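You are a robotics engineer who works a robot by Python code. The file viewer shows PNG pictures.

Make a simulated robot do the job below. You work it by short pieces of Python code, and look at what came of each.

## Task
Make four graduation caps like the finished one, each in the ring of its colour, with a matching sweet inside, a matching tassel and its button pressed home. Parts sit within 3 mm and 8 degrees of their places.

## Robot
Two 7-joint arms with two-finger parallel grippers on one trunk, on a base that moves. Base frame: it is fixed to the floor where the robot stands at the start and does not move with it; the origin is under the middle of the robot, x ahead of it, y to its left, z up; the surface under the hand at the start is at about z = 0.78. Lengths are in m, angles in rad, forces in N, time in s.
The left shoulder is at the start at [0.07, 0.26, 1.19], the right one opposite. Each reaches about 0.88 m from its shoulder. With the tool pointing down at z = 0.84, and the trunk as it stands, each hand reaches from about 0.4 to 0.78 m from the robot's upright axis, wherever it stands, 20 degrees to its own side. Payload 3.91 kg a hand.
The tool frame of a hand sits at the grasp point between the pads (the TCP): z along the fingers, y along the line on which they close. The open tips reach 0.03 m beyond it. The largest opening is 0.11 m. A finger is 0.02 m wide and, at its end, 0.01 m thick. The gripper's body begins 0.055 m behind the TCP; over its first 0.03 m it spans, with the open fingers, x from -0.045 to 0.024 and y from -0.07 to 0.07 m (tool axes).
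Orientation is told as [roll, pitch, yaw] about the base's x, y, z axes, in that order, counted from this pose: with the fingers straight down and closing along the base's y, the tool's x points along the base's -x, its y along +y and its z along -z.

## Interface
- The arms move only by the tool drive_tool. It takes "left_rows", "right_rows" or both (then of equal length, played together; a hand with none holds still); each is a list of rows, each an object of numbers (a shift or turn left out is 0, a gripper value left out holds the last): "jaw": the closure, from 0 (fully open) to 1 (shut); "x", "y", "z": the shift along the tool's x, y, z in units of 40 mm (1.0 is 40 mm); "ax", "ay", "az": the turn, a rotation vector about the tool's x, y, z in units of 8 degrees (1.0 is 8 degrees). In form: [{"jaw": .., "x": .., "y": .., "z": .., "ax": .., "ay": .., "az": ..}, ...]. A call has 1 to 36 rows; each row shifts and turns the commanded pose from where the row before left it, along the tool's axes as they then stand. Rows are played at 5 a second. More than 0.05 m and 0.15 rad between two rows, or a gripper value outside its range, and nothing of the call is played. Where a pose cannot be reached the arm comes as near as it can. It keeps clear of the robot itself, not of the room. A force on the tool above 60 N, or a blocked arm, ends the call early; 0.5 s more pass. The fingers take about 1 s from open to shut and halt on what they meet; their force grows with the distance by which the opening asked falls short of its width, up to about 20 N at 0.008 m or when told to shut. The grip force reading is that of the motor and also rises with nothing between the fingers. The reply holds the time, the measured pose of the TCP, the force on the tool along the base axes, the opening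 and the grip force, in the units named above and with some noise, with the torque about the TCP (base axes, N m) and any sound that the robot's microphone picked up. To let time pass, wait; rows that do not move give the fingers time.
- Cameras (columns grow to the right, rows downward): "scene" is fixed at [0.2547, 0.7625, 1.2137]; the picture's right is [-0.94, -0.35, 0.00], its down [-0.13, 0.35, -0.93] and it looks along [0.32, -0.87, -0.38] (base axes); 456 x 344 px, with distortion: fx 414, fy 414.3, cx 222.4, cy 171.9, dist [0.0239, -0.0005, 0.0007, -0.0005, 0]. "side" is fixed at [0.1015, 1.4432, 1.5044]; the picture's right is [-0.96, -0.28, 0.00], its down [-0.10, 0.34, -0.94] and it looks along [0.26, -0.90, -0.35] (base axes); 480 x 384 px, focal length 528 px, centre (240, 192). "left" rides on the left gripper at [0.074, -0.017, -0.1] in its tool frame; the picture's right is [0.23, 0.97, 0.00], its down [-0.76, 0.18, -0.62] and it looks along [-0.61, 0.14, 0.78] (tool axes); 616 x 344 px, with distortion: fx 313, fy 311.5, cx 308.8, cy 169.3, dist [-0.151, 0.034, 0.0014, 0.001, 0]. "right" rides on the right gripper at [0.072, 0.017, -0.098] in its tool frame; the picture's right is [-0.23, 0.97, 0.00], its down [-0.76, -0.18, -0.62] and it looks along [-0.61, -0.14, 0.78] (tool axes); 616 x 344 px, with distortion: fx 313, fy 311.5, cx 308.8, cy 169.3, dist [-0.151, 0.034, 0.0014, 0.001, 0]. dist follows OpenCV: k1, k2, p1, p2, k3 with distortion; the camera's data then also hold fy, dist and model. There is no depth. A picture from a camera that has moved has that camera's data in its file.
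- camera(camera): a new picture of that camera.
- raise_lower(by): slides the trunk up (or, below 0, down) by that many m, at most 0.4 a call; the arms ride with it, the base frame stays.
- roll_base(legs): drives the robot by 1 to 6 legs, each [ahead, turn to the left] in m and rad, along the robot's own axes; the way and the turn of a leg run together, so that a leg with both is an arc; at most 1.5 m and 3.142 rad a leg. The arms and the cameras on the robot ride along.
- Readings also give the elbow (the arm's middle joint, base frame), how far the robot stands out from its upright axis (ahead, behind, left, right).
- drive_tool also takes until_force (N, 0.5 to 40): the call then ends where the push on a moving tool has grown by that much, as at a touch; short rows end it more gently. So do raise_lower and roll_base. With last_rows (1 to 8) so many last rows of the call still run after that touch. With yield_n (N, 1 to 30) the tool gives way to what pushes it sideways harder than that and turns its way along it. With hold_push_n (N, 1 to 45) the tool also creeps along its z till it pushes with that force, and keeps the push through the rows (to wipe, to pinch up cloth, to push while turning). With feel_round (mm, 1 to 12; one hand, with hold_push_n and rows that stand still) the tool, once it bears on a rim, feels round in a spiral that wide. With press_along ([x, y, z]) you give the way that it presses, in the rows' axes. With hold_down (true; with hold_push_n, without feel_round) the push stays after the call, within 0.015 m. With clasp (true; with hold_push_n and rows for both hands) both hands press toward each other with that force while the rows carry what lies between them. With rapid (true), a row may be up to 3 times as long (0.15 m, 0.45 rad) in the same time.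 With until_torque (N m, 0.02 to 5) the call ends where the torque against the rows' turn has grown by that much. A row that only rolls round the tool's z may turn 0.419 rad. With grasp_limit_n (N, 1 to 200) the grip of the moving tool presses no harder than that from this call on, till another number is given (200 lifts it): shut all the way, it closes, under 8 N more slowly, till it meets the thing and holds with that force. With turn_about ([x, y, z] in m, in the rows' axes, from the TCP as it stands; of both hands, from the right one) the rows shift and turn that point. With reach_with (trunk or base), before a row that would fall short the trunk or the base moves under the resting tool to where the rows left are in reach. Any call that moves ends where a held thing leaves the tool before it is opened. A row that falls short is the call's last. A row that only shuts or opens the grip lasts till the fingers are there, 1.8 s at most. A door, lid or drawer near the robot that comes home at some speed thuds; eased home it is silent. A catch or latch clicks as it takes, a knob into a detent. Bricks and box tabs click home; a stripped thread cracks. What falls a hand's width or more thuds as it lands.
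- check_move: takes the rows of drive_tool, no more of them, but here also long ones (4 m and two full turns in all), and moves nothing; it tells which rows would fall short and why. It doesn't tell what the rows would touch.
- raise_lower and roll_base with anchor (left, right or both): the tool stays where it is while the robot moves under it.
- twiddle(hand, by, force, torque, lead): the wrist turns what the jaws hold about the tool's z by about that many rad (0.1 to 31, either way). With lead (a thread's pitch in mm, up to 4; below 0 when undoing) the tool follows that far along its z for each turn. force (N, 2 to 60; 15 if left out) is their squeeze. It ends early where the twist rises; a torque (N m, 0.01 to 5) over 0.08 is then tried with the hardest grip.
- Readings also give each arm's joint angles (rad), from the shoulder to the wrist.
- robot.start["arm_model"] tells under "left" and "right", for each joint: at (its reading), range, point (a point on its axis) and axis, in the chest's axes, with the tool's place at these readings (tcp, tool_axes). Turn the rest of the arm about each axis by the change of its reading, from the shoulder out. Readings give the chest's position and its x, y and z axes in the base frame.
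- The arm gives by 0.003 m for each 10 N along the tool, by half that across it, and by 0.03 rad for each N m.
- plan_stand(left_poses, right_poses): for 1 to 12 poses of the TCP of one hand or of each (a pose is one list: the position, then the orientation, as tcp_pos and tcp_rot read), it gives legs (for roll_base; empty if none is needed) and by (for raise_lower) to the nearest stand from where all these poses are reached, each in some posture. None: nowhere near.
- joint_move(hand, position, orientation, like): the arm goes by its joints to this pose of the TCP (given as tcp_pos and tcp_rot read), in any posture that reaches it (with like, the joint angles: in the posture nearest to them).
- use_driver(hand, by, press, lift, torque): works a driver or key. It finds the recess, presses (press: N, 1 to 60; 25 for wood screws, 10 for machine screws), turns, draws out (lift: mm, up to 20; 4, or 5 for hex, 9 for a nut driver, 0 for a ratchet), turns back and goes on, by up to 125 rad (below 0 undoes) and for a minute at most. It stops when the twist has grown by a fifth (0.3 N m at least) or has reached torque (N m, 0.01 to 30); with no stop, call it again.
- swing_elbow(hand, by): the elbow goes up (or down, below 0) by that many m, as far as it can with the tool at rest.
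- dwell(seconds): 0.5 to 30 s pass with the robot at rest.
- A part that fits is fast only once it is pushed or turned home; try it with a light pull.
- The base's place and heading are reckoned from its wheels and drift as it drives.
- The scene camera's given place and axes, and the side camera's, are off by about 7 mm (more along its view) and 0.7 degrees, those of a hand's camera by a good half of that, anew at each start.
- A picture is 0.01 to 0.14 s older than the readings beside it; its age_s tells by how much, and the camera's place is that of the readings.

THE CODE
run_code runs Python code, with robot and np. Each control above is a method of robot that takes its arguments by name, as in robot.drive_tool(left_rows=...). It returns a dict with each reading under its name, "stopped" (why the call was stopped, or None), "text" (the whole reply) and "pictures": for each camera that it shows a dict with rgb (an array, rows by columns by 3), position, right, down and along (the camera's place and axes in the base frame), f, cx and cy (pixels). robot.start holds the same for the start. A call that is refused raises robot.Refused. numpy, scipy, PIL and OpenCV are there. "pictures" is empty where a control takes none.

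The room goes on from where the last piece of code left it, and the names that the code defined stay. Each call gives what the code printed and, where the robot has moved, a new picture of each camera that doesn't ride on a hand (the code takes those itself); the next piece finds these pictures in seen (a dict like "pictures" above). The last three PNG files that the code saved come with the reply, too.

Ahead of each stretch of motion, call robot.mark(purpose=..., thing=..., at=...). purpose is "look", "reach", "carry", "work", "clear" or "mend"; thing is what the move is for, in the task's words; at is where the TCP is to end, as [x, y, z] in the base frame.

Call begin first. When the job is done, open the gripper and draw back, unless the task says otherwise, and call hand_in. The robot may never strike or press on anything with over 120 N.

Request:
begin()

```text
The code runs in /workdir/runs/start0.
time: 0.0
left_tcp_pos: [0.312, -0.0485, 1.1257]
left_tcp_rot: [0.0, -0.002, 0.0]
left_wrist_force: [-0.8, 0.7, 1.1]
left_torque: [-0.02, 0.01, 0.01]
left_opening: 0.1101
left_gripper_force: 0.0
left_joint angles: [2.302, -0.093, -1.564, 2.018, -1.143, 0.613, -2.461]
left_elbow: [0.3455, 0.1927, 1.439]
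right_tcp_pos: [0.3696, -0.5128, 1.0552]
right_tcp_rot: [-0.001, 0.0, 0.0]
right_wrist_force: [0.2, -0.1, -0.2]
right_torque: [0.03, 0.0, 0.0]
right_opening: 0.11
right_gripper_force: 0.1
right_joint angles: [-0.227, 2.098, 0.188, 2.079, -1.246, 0.408, 2.258]
right_elbow: [0.1419, -0.5813, 1.3728]
trunk travel left (down, up): [-0.7, 0.24]
robot x, y, heading: [0.0029, 0.002, 0.001]
stands out: [0.43, 0.284, 0.323, 0.668]
chest position: [0.0, -0.0003, 1.19]
chest axes: [[1.0, 0.0, -0.0001], [0.0, 1.0, 0.0003], [0.0001, -0.0003, 1.0]]
at 0 s; pictures: scene, side
```

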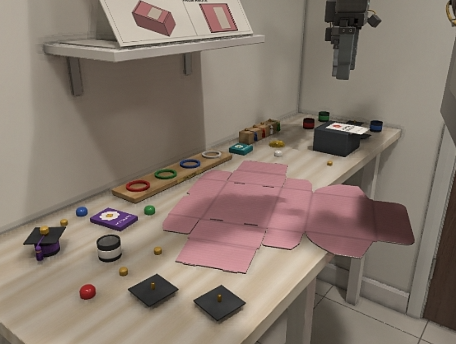

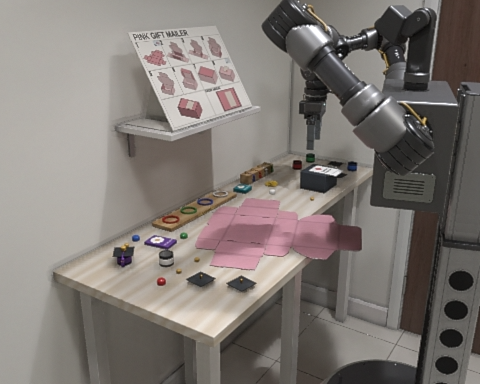

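```python
import cv2, json
from PIL import Image
print(robot.start.keys())
print(robot.start['arm_model'])
P={}
for c in ['scene','side','left','right']:
    r=robot.camera(camera=c)
    p=r['pictures'][c]
    P[c]=p
    print(c,{k:v for k,v in p.items() if k!='rgb'})
def save(name,img,s=1):
    im=Image.fromarray(img)
    if s!=1: im=im.resize((int(im.width*s),int(im.height*s)),Image.BICUBIC)
    im.save(name)
save('scene.png',P['scene']['rgb'],3)
save('left.png',P['left']['rgb'],2)
save('right.png',P['right']['rgb'],2)
```

```text
dict_keys(['stopped', 'text', 'time', 'left_tcp_pos', 'left_tcp_rot', 'left_wrist_force', 'left_torque', 'left_opening', 'left_gripper_force', 'left_joint angles', 'left_elbow', 'right_tcp_pos', 'right_tcp_rot', 'right_wrist_force', 'right_torque', 'right_opening', 'right_gripper_force', 'right_joint angles', 'right_elbow', 'trunk travel left (down, up)', 'robot x, y, heading', 'stands out', 'chest position', 'chest axes', 'pictures', 'arm_model'])
{'left': {'at': [2.30209, -0.09303, -1.56469, 2.01778, -1.14319, 0.61226, -2.46144], 'range': [[-1.15192, 2.96706], [-0.40143, 2.56563], [-2.56563, 2.56563], [0.03491, 2.51327], [-1.46608, 1.46608], [-2.00713, 2.00713], [-3.00197, 3.00197]], 'point': [[0.0699, 0.1881, 0.0], [0.0699, 0.2605, 0.0], [0.154, 0.2499, 0.0755], [0.348, 0.1945, 0.2499], [0.278, -0.0205, 0.189], [0.3127, -0.0485, 0.1256], [0.3127, -0.0485, 0.0706]], 'axis': [[0.0, -1.0, 0.0003], [-0.6679, 0.0002, 0.7442], [-0.741, 0.0928, -0.6651], [0.6675, -0.0063, -0.7446], [-0.6365, 0.514, -0.575], [0.6284, 0.7779, -0.0001], [-0.0001, 0.0003, 1.0]], 'slides': [False, False, False, False, False, False, False], 'tcp': [0.3127, -0.0486, -0.0644], 'tool_axes': [[-1.0, -0.0007, -0.0001], [-0.0007, 1.0, -0.0003], [0.0001, -0.0003, -1.0]]}, 'right':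 {'at': [-0.22654, 2.09736, 0.1878, 2.07869, -1.24529, 0.40806, 2.25793], 'range': [[-1.15192, 2.96706], [-0.40143, 2.56563], [-2.56563, 2.56563], [0.03491, 2.51327], [-1.46608, 1.46608], [-2.00713, 2.00713], [-3.00197, 3.00197]], 'point': [[0.0699, -0.1875, 0.0001], [0.0699, -0.2598, 0.0002], [0.0827, -0.358, 0.0558], [0.1434, -0.584, 0.1836], [0.3501, -0.4894, 0.1278], [0.3697, -0.5133, 0.0567], [0.3697, -0.5133, 0.0017]], 'axis': [[0.0, -1.0, 0.0003], [-0.9745, 0.0001, 0.2245], [0.1128, -0.8644, 0.49], [0.0087, 0.494, 0.8694], [0.5818, -0.7096, 0.3974], [0.7734, 0.6339, -0.0002], [0.0002, -0.0005, -1.0]], 'slides': [False, False, False, False, False, False, False], 'tcp': [0.3697, -0.5134, -0.1333], 'tool_axes': [[-1.0, 0.0006, -0.0002], [0.0006, 1.0, -0.0005], [0.0002, -0.0005, -1.0]]}}
scene {'position': array([0.2547, 0.7625, 1.2137]), 'right': array([-0.9374, -0.3483,  0.    ]), 'down': array([-0.1311,  0.3528, -0.9265]), 'along': array([ 0.3227, -0.8685, -0.3763]), 'f': 414.0, 'cx': 222.4, 'cy': 171.9, 'fy': 414.3, 'dist': array([ 0.0239, -0.0005,  0.0007, -0.0005,  0.    ]), 'model': 'radial', 'age_s': 0.039}
side {'position': array([0.1015, 1.4432, 1.5044]), 'right': array([-0.9611, -0.2761,  0.    ]), 'down': array([-0.0971,  0.3379, -0.9362]), 'along': array([ 0.2585, -0.8998, -0.3516]), 'f': 527.5, 'cx': 240.0, 'cy': 192.0, 'age_s': 0.023}
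left {'position': array([ 0.2423, -0.0649,  1.2255]), 'right': array([-2.295e-01,  9.733e-01,  3.000e-04]), 'down': array([0.7612, 0.1793, 0.6233]), 'along': array([ 0.6065,  0.1433, -0.782 ]), 'f': 313.0, 'cx': 308.8, 'cy': 169.3, 'fy': 311.5, 'dist': array([-0.151 ,  0.034 ,  0.0014,  0.001 ,  0.    ]), 'model': 'radial', 'age_s': 0.025}
right {'position': array([ 0.2981, -0.4976,  1.1556]), 'right': array([ 2.286e-01,  9.735e-01, -5.000e-04]), 'down': array([ 0.7613, -0.1784,  0.6233]), 'along': array([ 0.6067, -0.1428, -0.782 ]), 'f': 313.0, 'cx': 308.8, 'cy': 169.3, 'fy': 311.5, 'dist': array([-0.151 ,  0.034 ,  0.0014,  0.001 ,  0.    ]), 'model': 'radial', 'age_s': 0.019}
at 0 s; pictures: scene.png, left.png, right.png
```

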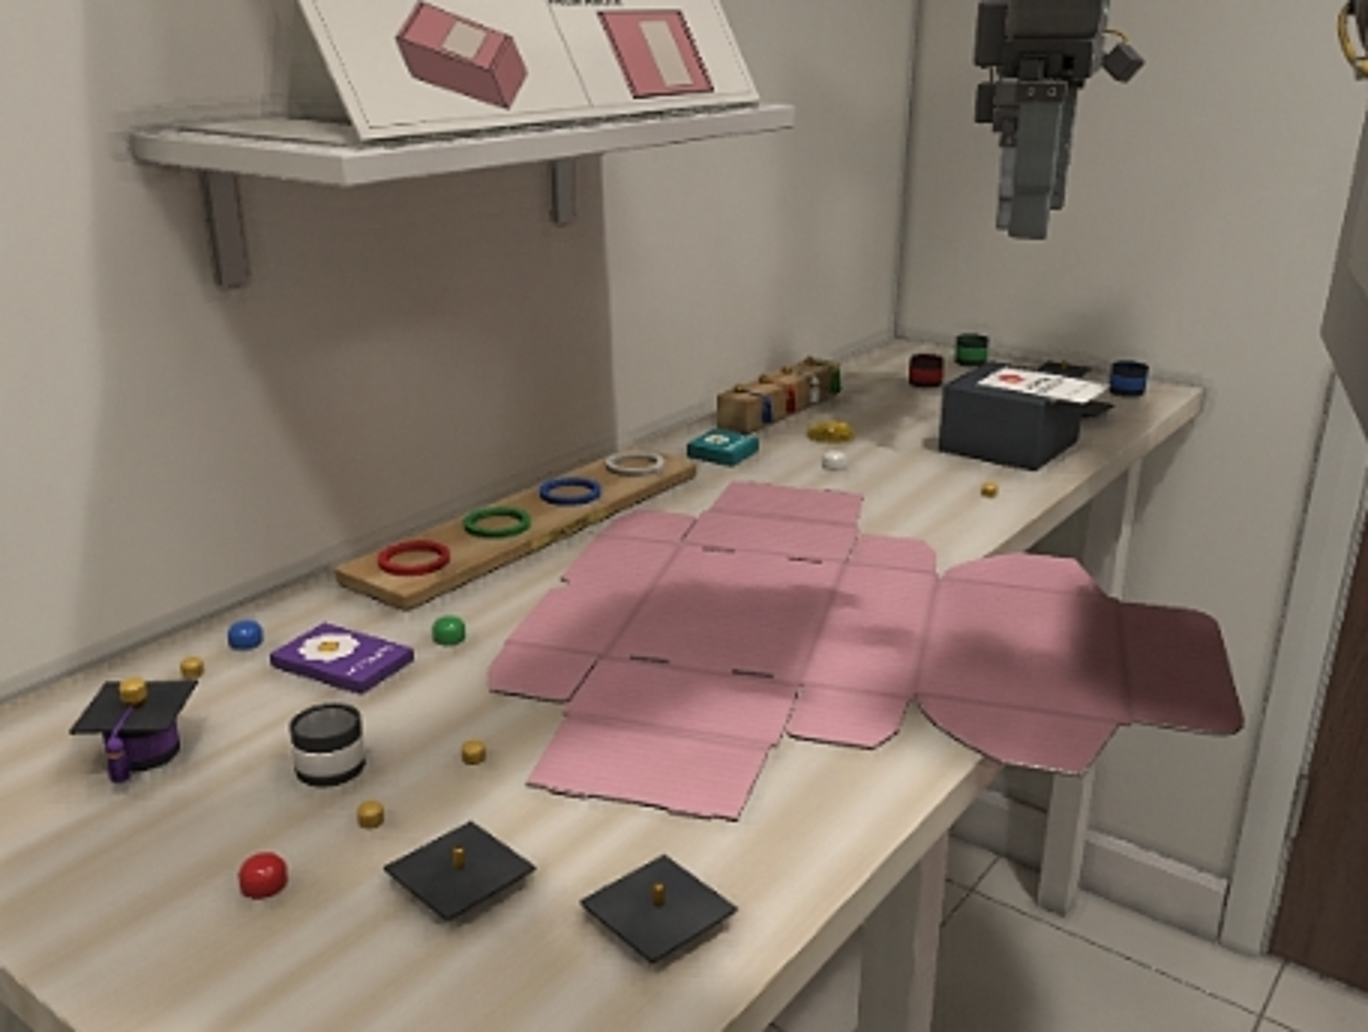

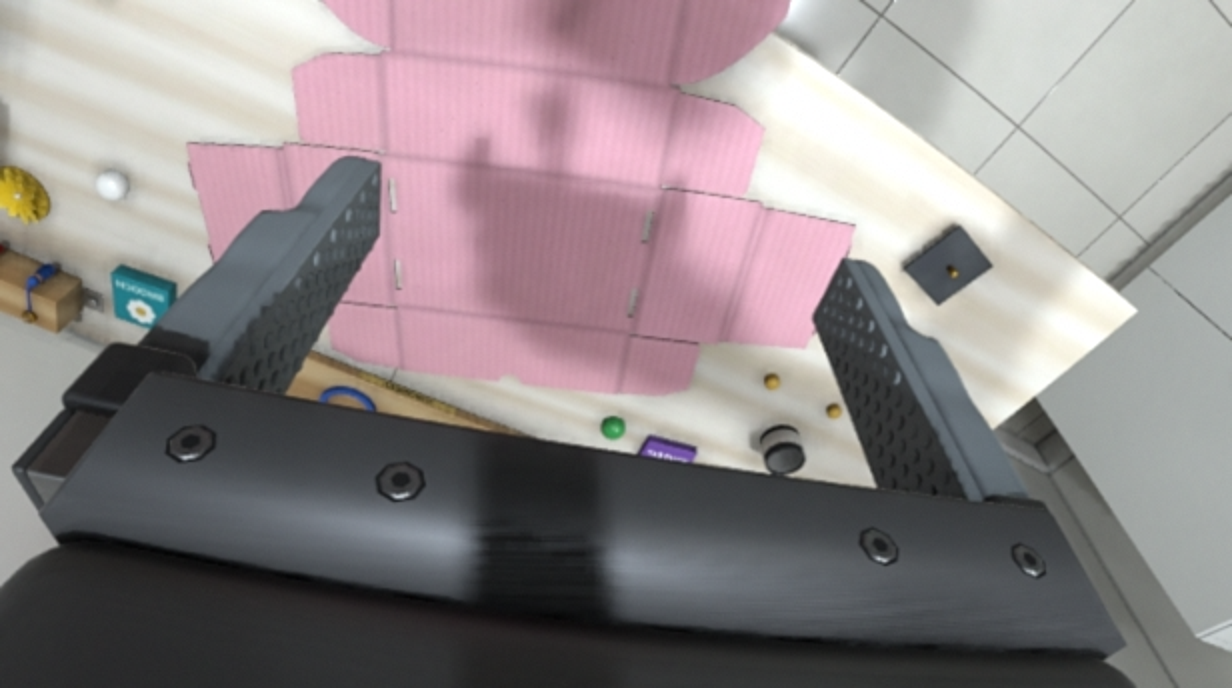

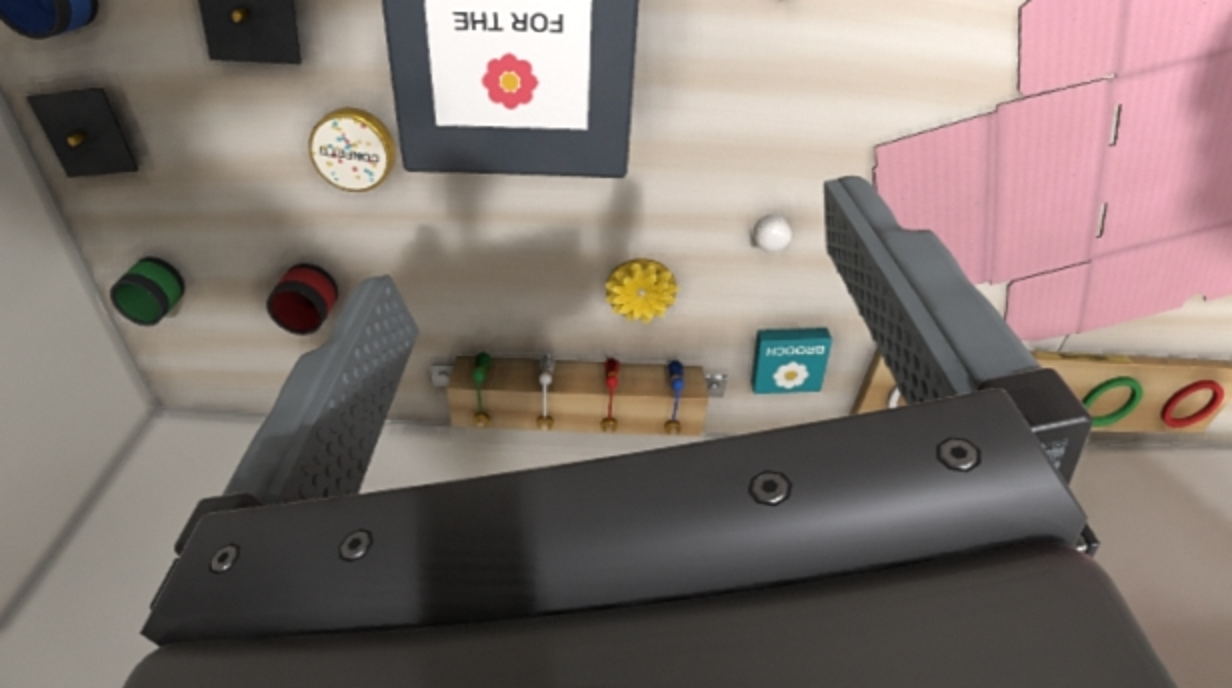

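```python
def KD(p):
    K=np.array([[p['f'],0,p['cx']],[0,p.get('fy',p['f']),p['cy']],[0,0,1.]])
    D=np.array(p.get('dist',np.zeros(5)),float)
    return K,D
def Rc(p): return np.array([p['right'],p['down'],p['along']],float)
def ray(p,u,v):
    K,D=KD(p)
    n=cv2.undistortPointsIter(np.array([[[u,v]]],float),K,D,None,None,(3,50,1e-9))[0,0]
    d=Rc(p).T@np.array([n[0],n[1],1.]); return d/np.linalg.norm(d)
def hit(p,u,v,z):
    d=ray(p,u,v); o=np.array(p['position']); return o+d*(z-o[2])/d[2]
def proj(p,X):
    X=np.atleast_2d(np.array(X,float)); K,D=KD(p)
    c=(X-np.array(p['position']))@Rc(p).T
    x=c[:,0]/c[:,2]; y=c[:,1]/c[:,2]; r2=x*x+y*y
    k=1+D[0]*r2+D[1]*r2*r2+D[4]*r2**3
    xd=x*k+2*D[2]*x*y+D[3]*(r2+2*x*x); yd=y*k+D[2]*(r2+2*y*y)+2*D[3]*x*y
    out=np.stack([K[0,0]*xd+K[0,2],K[1,1]*yd+K[1,2]],1)
    out[c[:,2]<=0.005]=-1e4
    return out
def tri(obs):
    A=np.zeros((3,3));b=np.zeros(3)
    for p,u,v in obs:
        d=ray(p,u,v);M=np.eye(3)-np.outer(d,d);A+=M;b+=M@np.array(p['position'])
    X=np.linalg.solve(A,b)
    return X,[np.round(proj(p,X)[0]-[u,v],1) for p,u,v in obs]
def ortho(p,x0,x1,y0,y1,z,res=0.001,grid=0.05):
    # up = +x, left = +y
    xs=np.arange(x1,x0,-res); ys=np.arange(y1,y0,-res)
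    XX,YY=np.meshgrid(xs,ys,indexing='ij')
    uv=proj(p,np.stack([XX.ravel(),YY.ravel(),np.full(XX.size,z)],1)).astype(np.float32)
    im=cv2.remap(p['rgb'],uv[:,0].reshape(XX.shape),uv[:,1].reshape(XX.shape),cv2.INTER_CUBIC)
    im=np.ascontiguousarray(im)
    if grid:
        for x in np.arange(np.ceil(x0/grid)*grid,x1,grid):
            r=int(round((x1-x)/res)); cv2.line(im,(0,r),(12,r),(255,0,0),1); cv2.putText(im,'%.3f'%x,(14,r+4),0,0.4,(255,0,0),1)
            for y in np.arange(np.ceil(y0/grid)*grid,y1,grid):
                c=int(round((y1-y)/res)); cv2.drawMarker(im,(c,r),(0,160,255),cv2.MARKER_CROSS,5,1)
        for y in np.arange(np.ceil(y0/grid)*grid,y1,grid):
            c=int(round((y1-y)/res)); cv2.line(im,(c,0),(c,12),(255,0,0),1); cv2.putText(im,'%.2f'%y,(c-16,24),0,0.4,(255,0,0),1)
    return im
save('o1.png',ortho(P['scene'],0.1,0.95,-1.1,0.6,0.78,0.0012,0.1))
save('o2.png',np.vstack([ortho(P['left'],0.1,0.95,-1.1,0.6,0.78,0.0012,0.1),ortho(P['right'],0.1,0.95,-1.1,0.6,0.78,0.0012,0.1)]))
save('side.png',P['side']['rgb'][120:330,40:400],4)
```

```text
at 0 s; pictures: o1.png, o2.png, side.png
```

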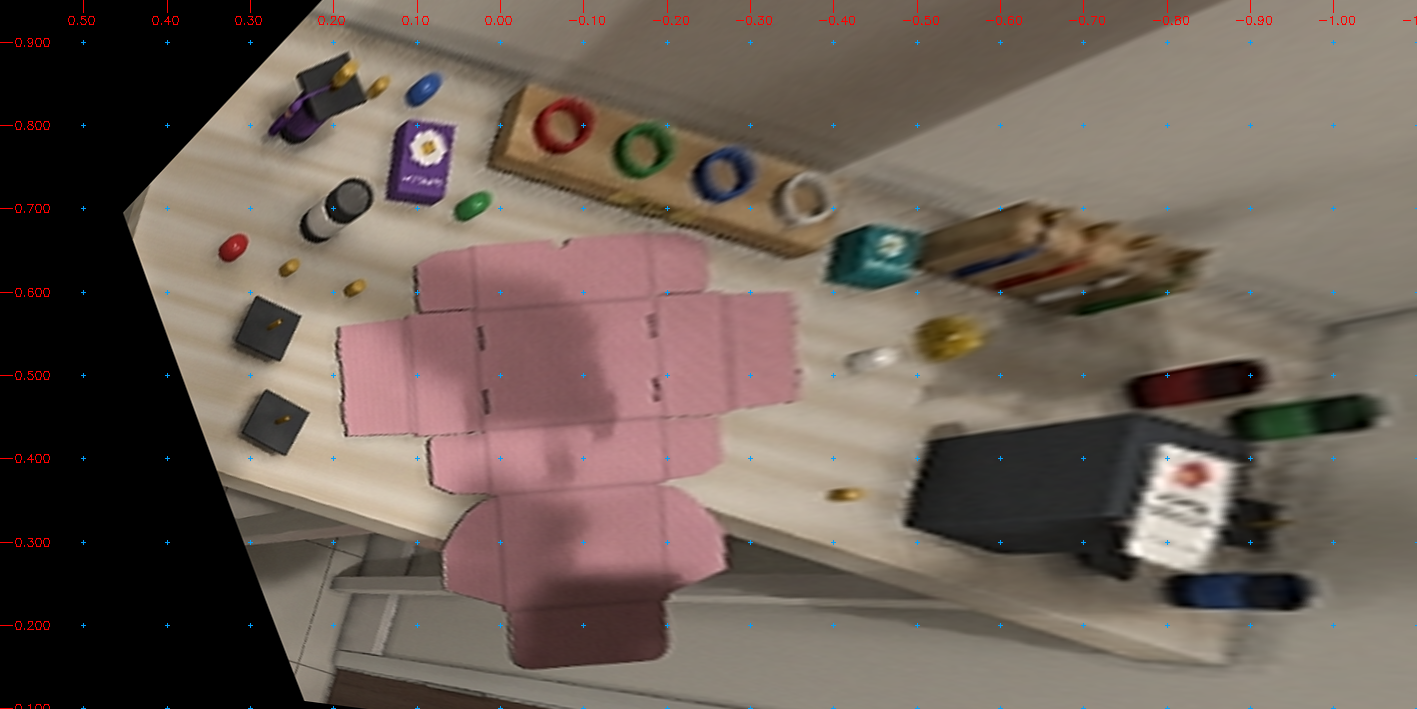

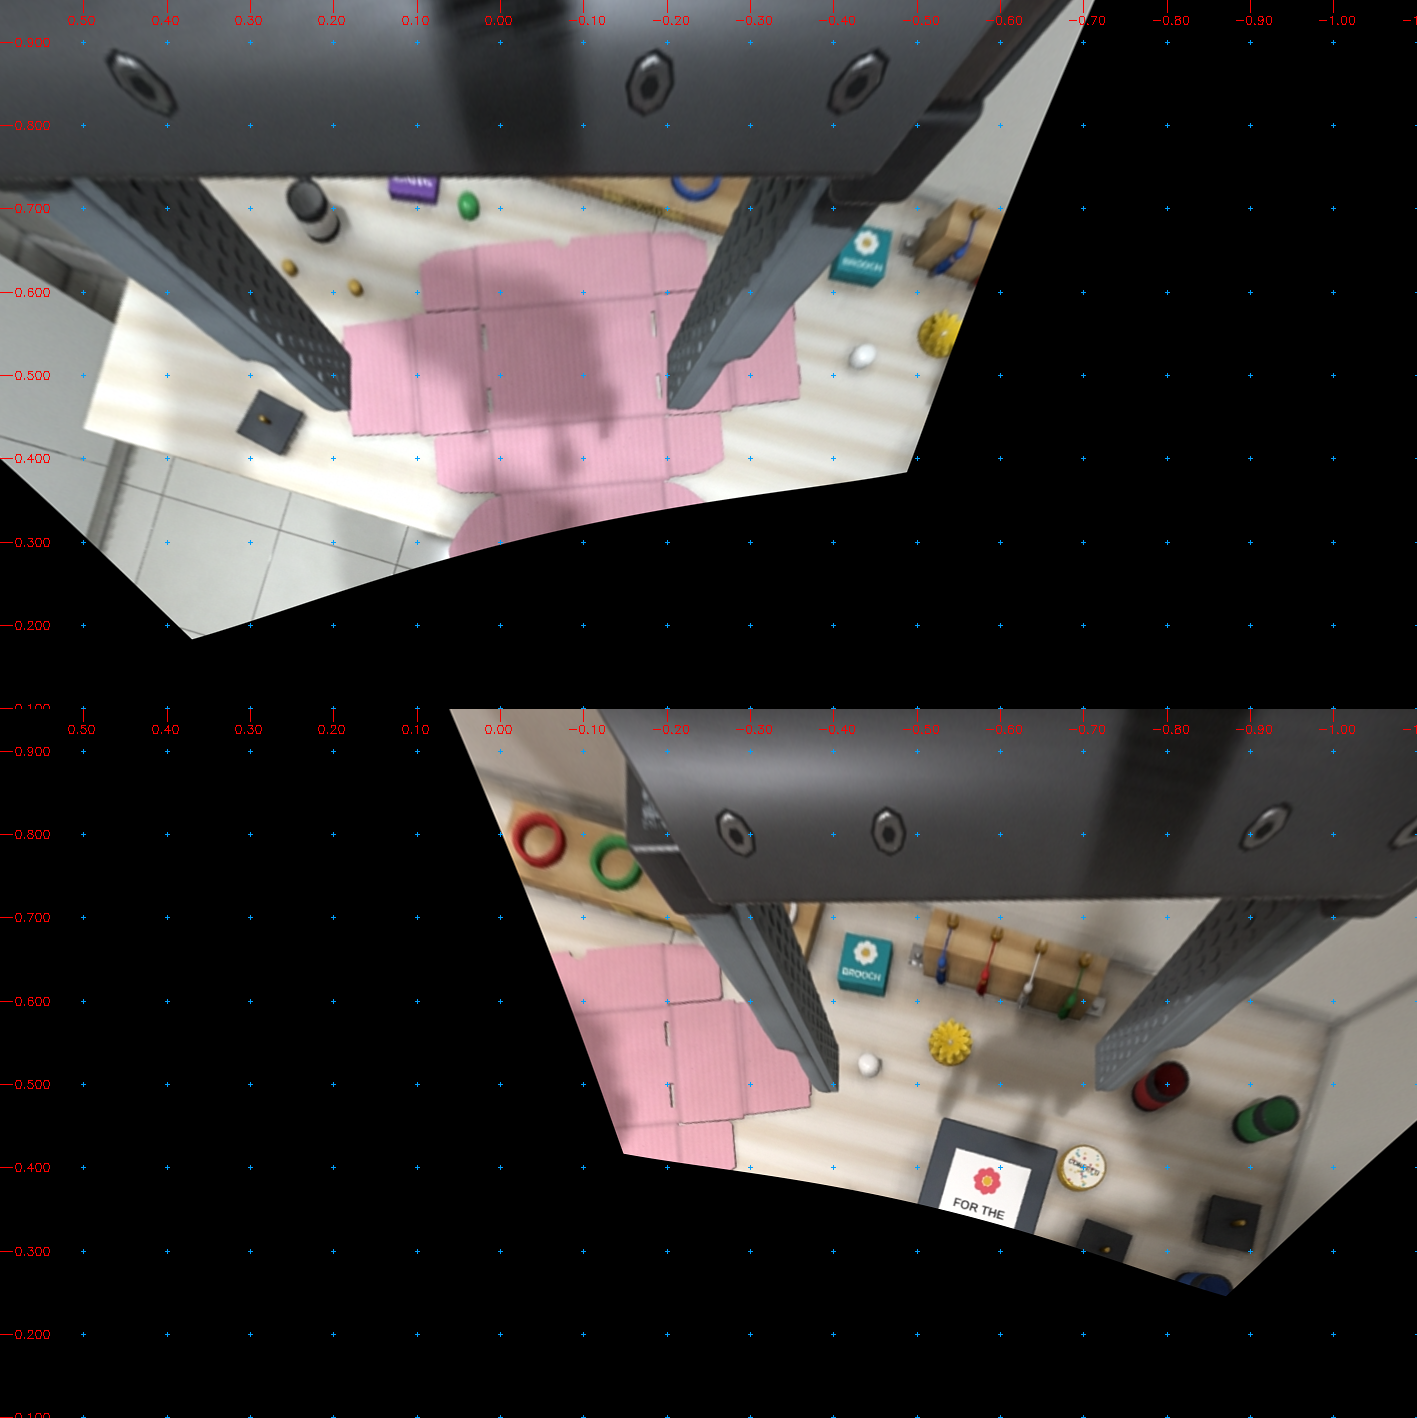

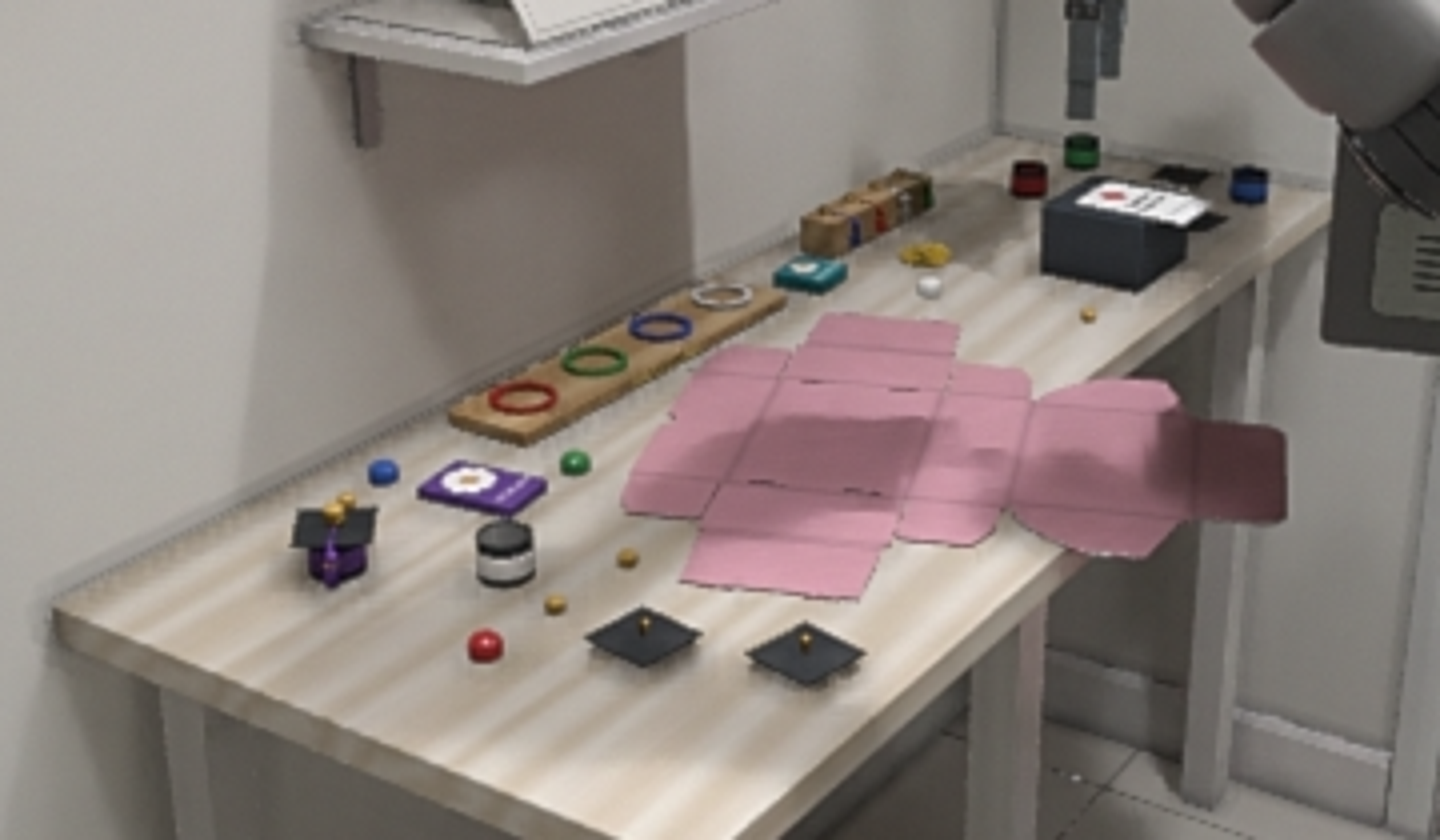

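```python
def snap(c,n=8):
    ims=[];pos=[];R=[]
    for i in range(n):
        p=robot.camera(camera=c)['pictures'][c]; ims.append(p['rgb'].astype(np.float32)); pos.append(p['position']);R.append(Rc(p))
    p=dict(p); p['rgb']=np.clip(np.mean(ims,0),0,255).astype(np.uint8); p['position']=np.mean(pos,0)
    U,S,Vt=np.linalg.svd(np.mean(R,0)); Rm=U@Vt
    p['right'],p['down'],p['along']=Rm
    return p
def crop(p,u0,v0,u1,v1,s=8,gamma=1.0,ticks=True,flip=False):
    im=p['rgb'][v0:v1,u0:u1].astype(np.float32)/255
    im=(im**gamma*255).astype(np.uint8)
    im=cv2.resize(im,None,fx=s,fy=s,interpolation=cv2.INTER_CUBIC)
    if flip: im=np.ascontiguousarray(im[::-1,::-1])
    if ticks:
        st=10 if s>=5 else 20
        for u in range(int(np.ceil(u0/st))*st,u1,st):
            c=int((u-u0+.5)*s); c=im.shape[1]-c if flip else c
            cv2.line(im,(c,0),(c,8),(255,0,0),1); cv2.putText(im,str(u),(c-12,20),0,0.4,(255,0,0),1)
        for v in range(int(np.ceil(v0/st))*st,v1,st):
            r=int((v-v0+.5)*s); r=im.shape[0]-r if flip else r
            cv2.line(im,(0,r),(8,r),(255,0,0),1); cv2.putText(im,str(v),(10,r+4),0,0.4,(255,0,0),1)
    return im
for c in P: P[c]=snap(c,12)
P0=dict(P)
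save('a.png',crop(P['scene'],10,195,170,310,9,0.7))
save('b.png',crop(P['side'],100,225,270,300,9,0.7))
save('c.png',crop(P['right'],0,0,360,230,4,0.7))
print(robot.camera(camera='scene')['time'])
```

```text
Traceback (most recent call last):
  File "code3", line 29, in <module>
    print(robot.camera(camera='scene')['time'])
          ~~~~~~~~~~~~~~~~~~~~~~~~~~~~^^^^^^^^
KeyError: 'time'
at 0 s; pictures: a.png, b.png, c.png
```

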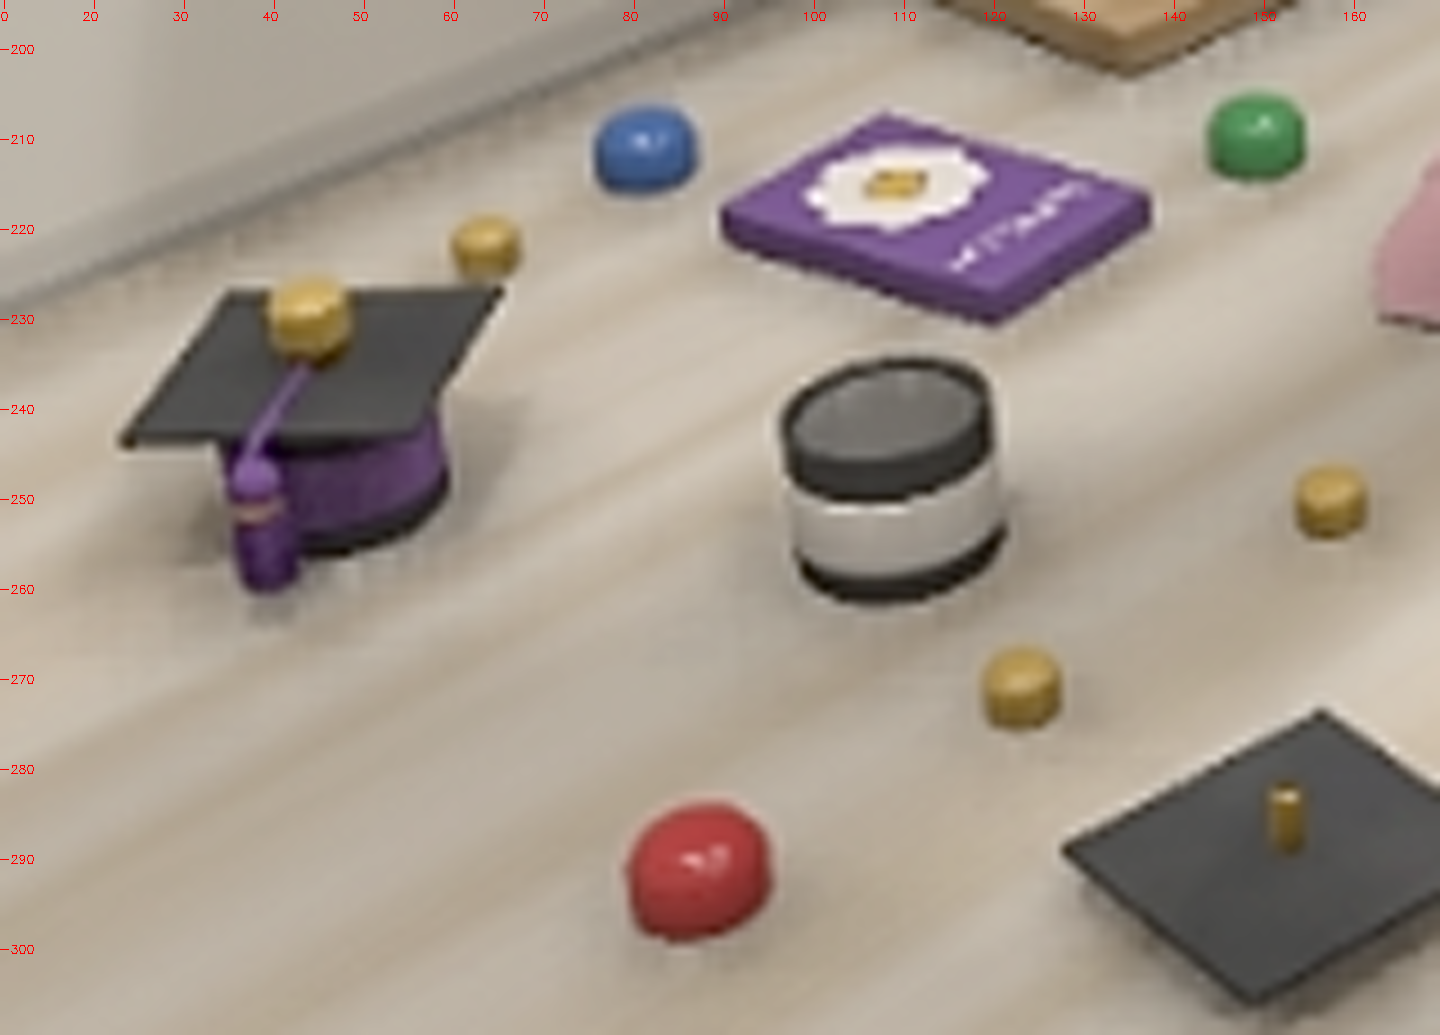

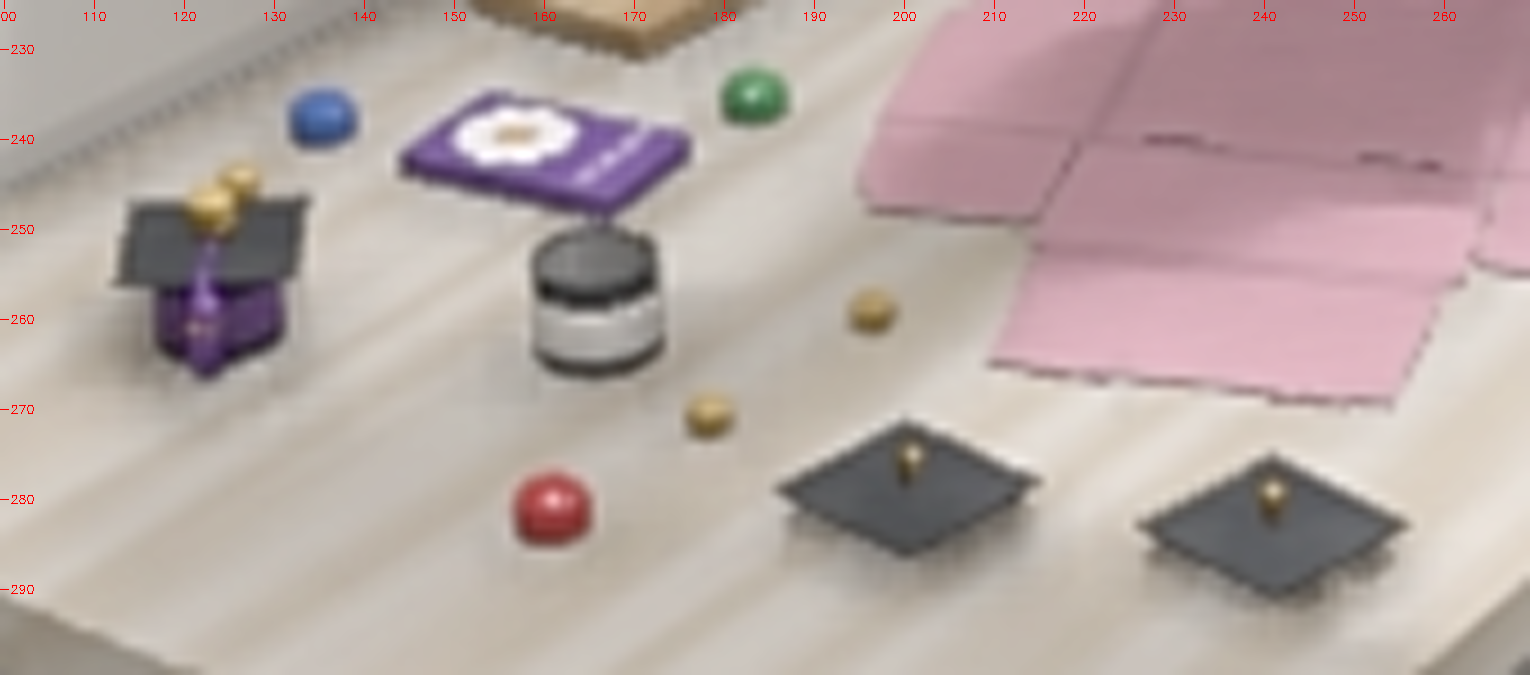

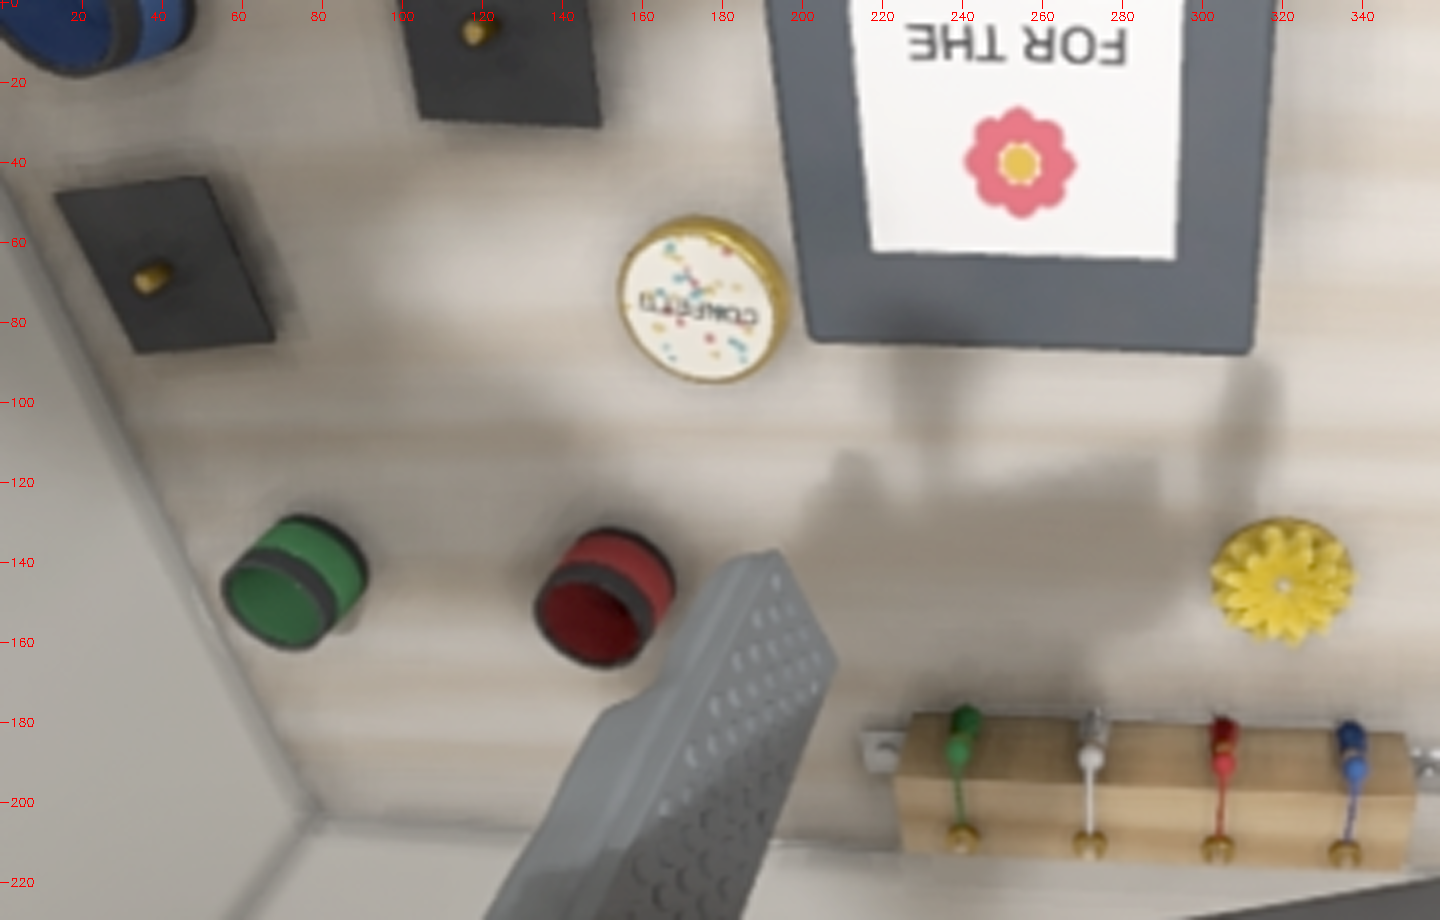

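```python
save('a.png',crop(P['side'],0,0,480,384,3,0.7))
save('b.png',crop(P['scene'],0,0,456,344,3,0.7))
save('c.png',np.vstack([crop(P['scene'],220,100,410,175,7,0.6),crop(P['side'],220,140,410,205,7,0.6)]))
```

```text
at 0 s; pictures: a.png, b.png, c.png
```

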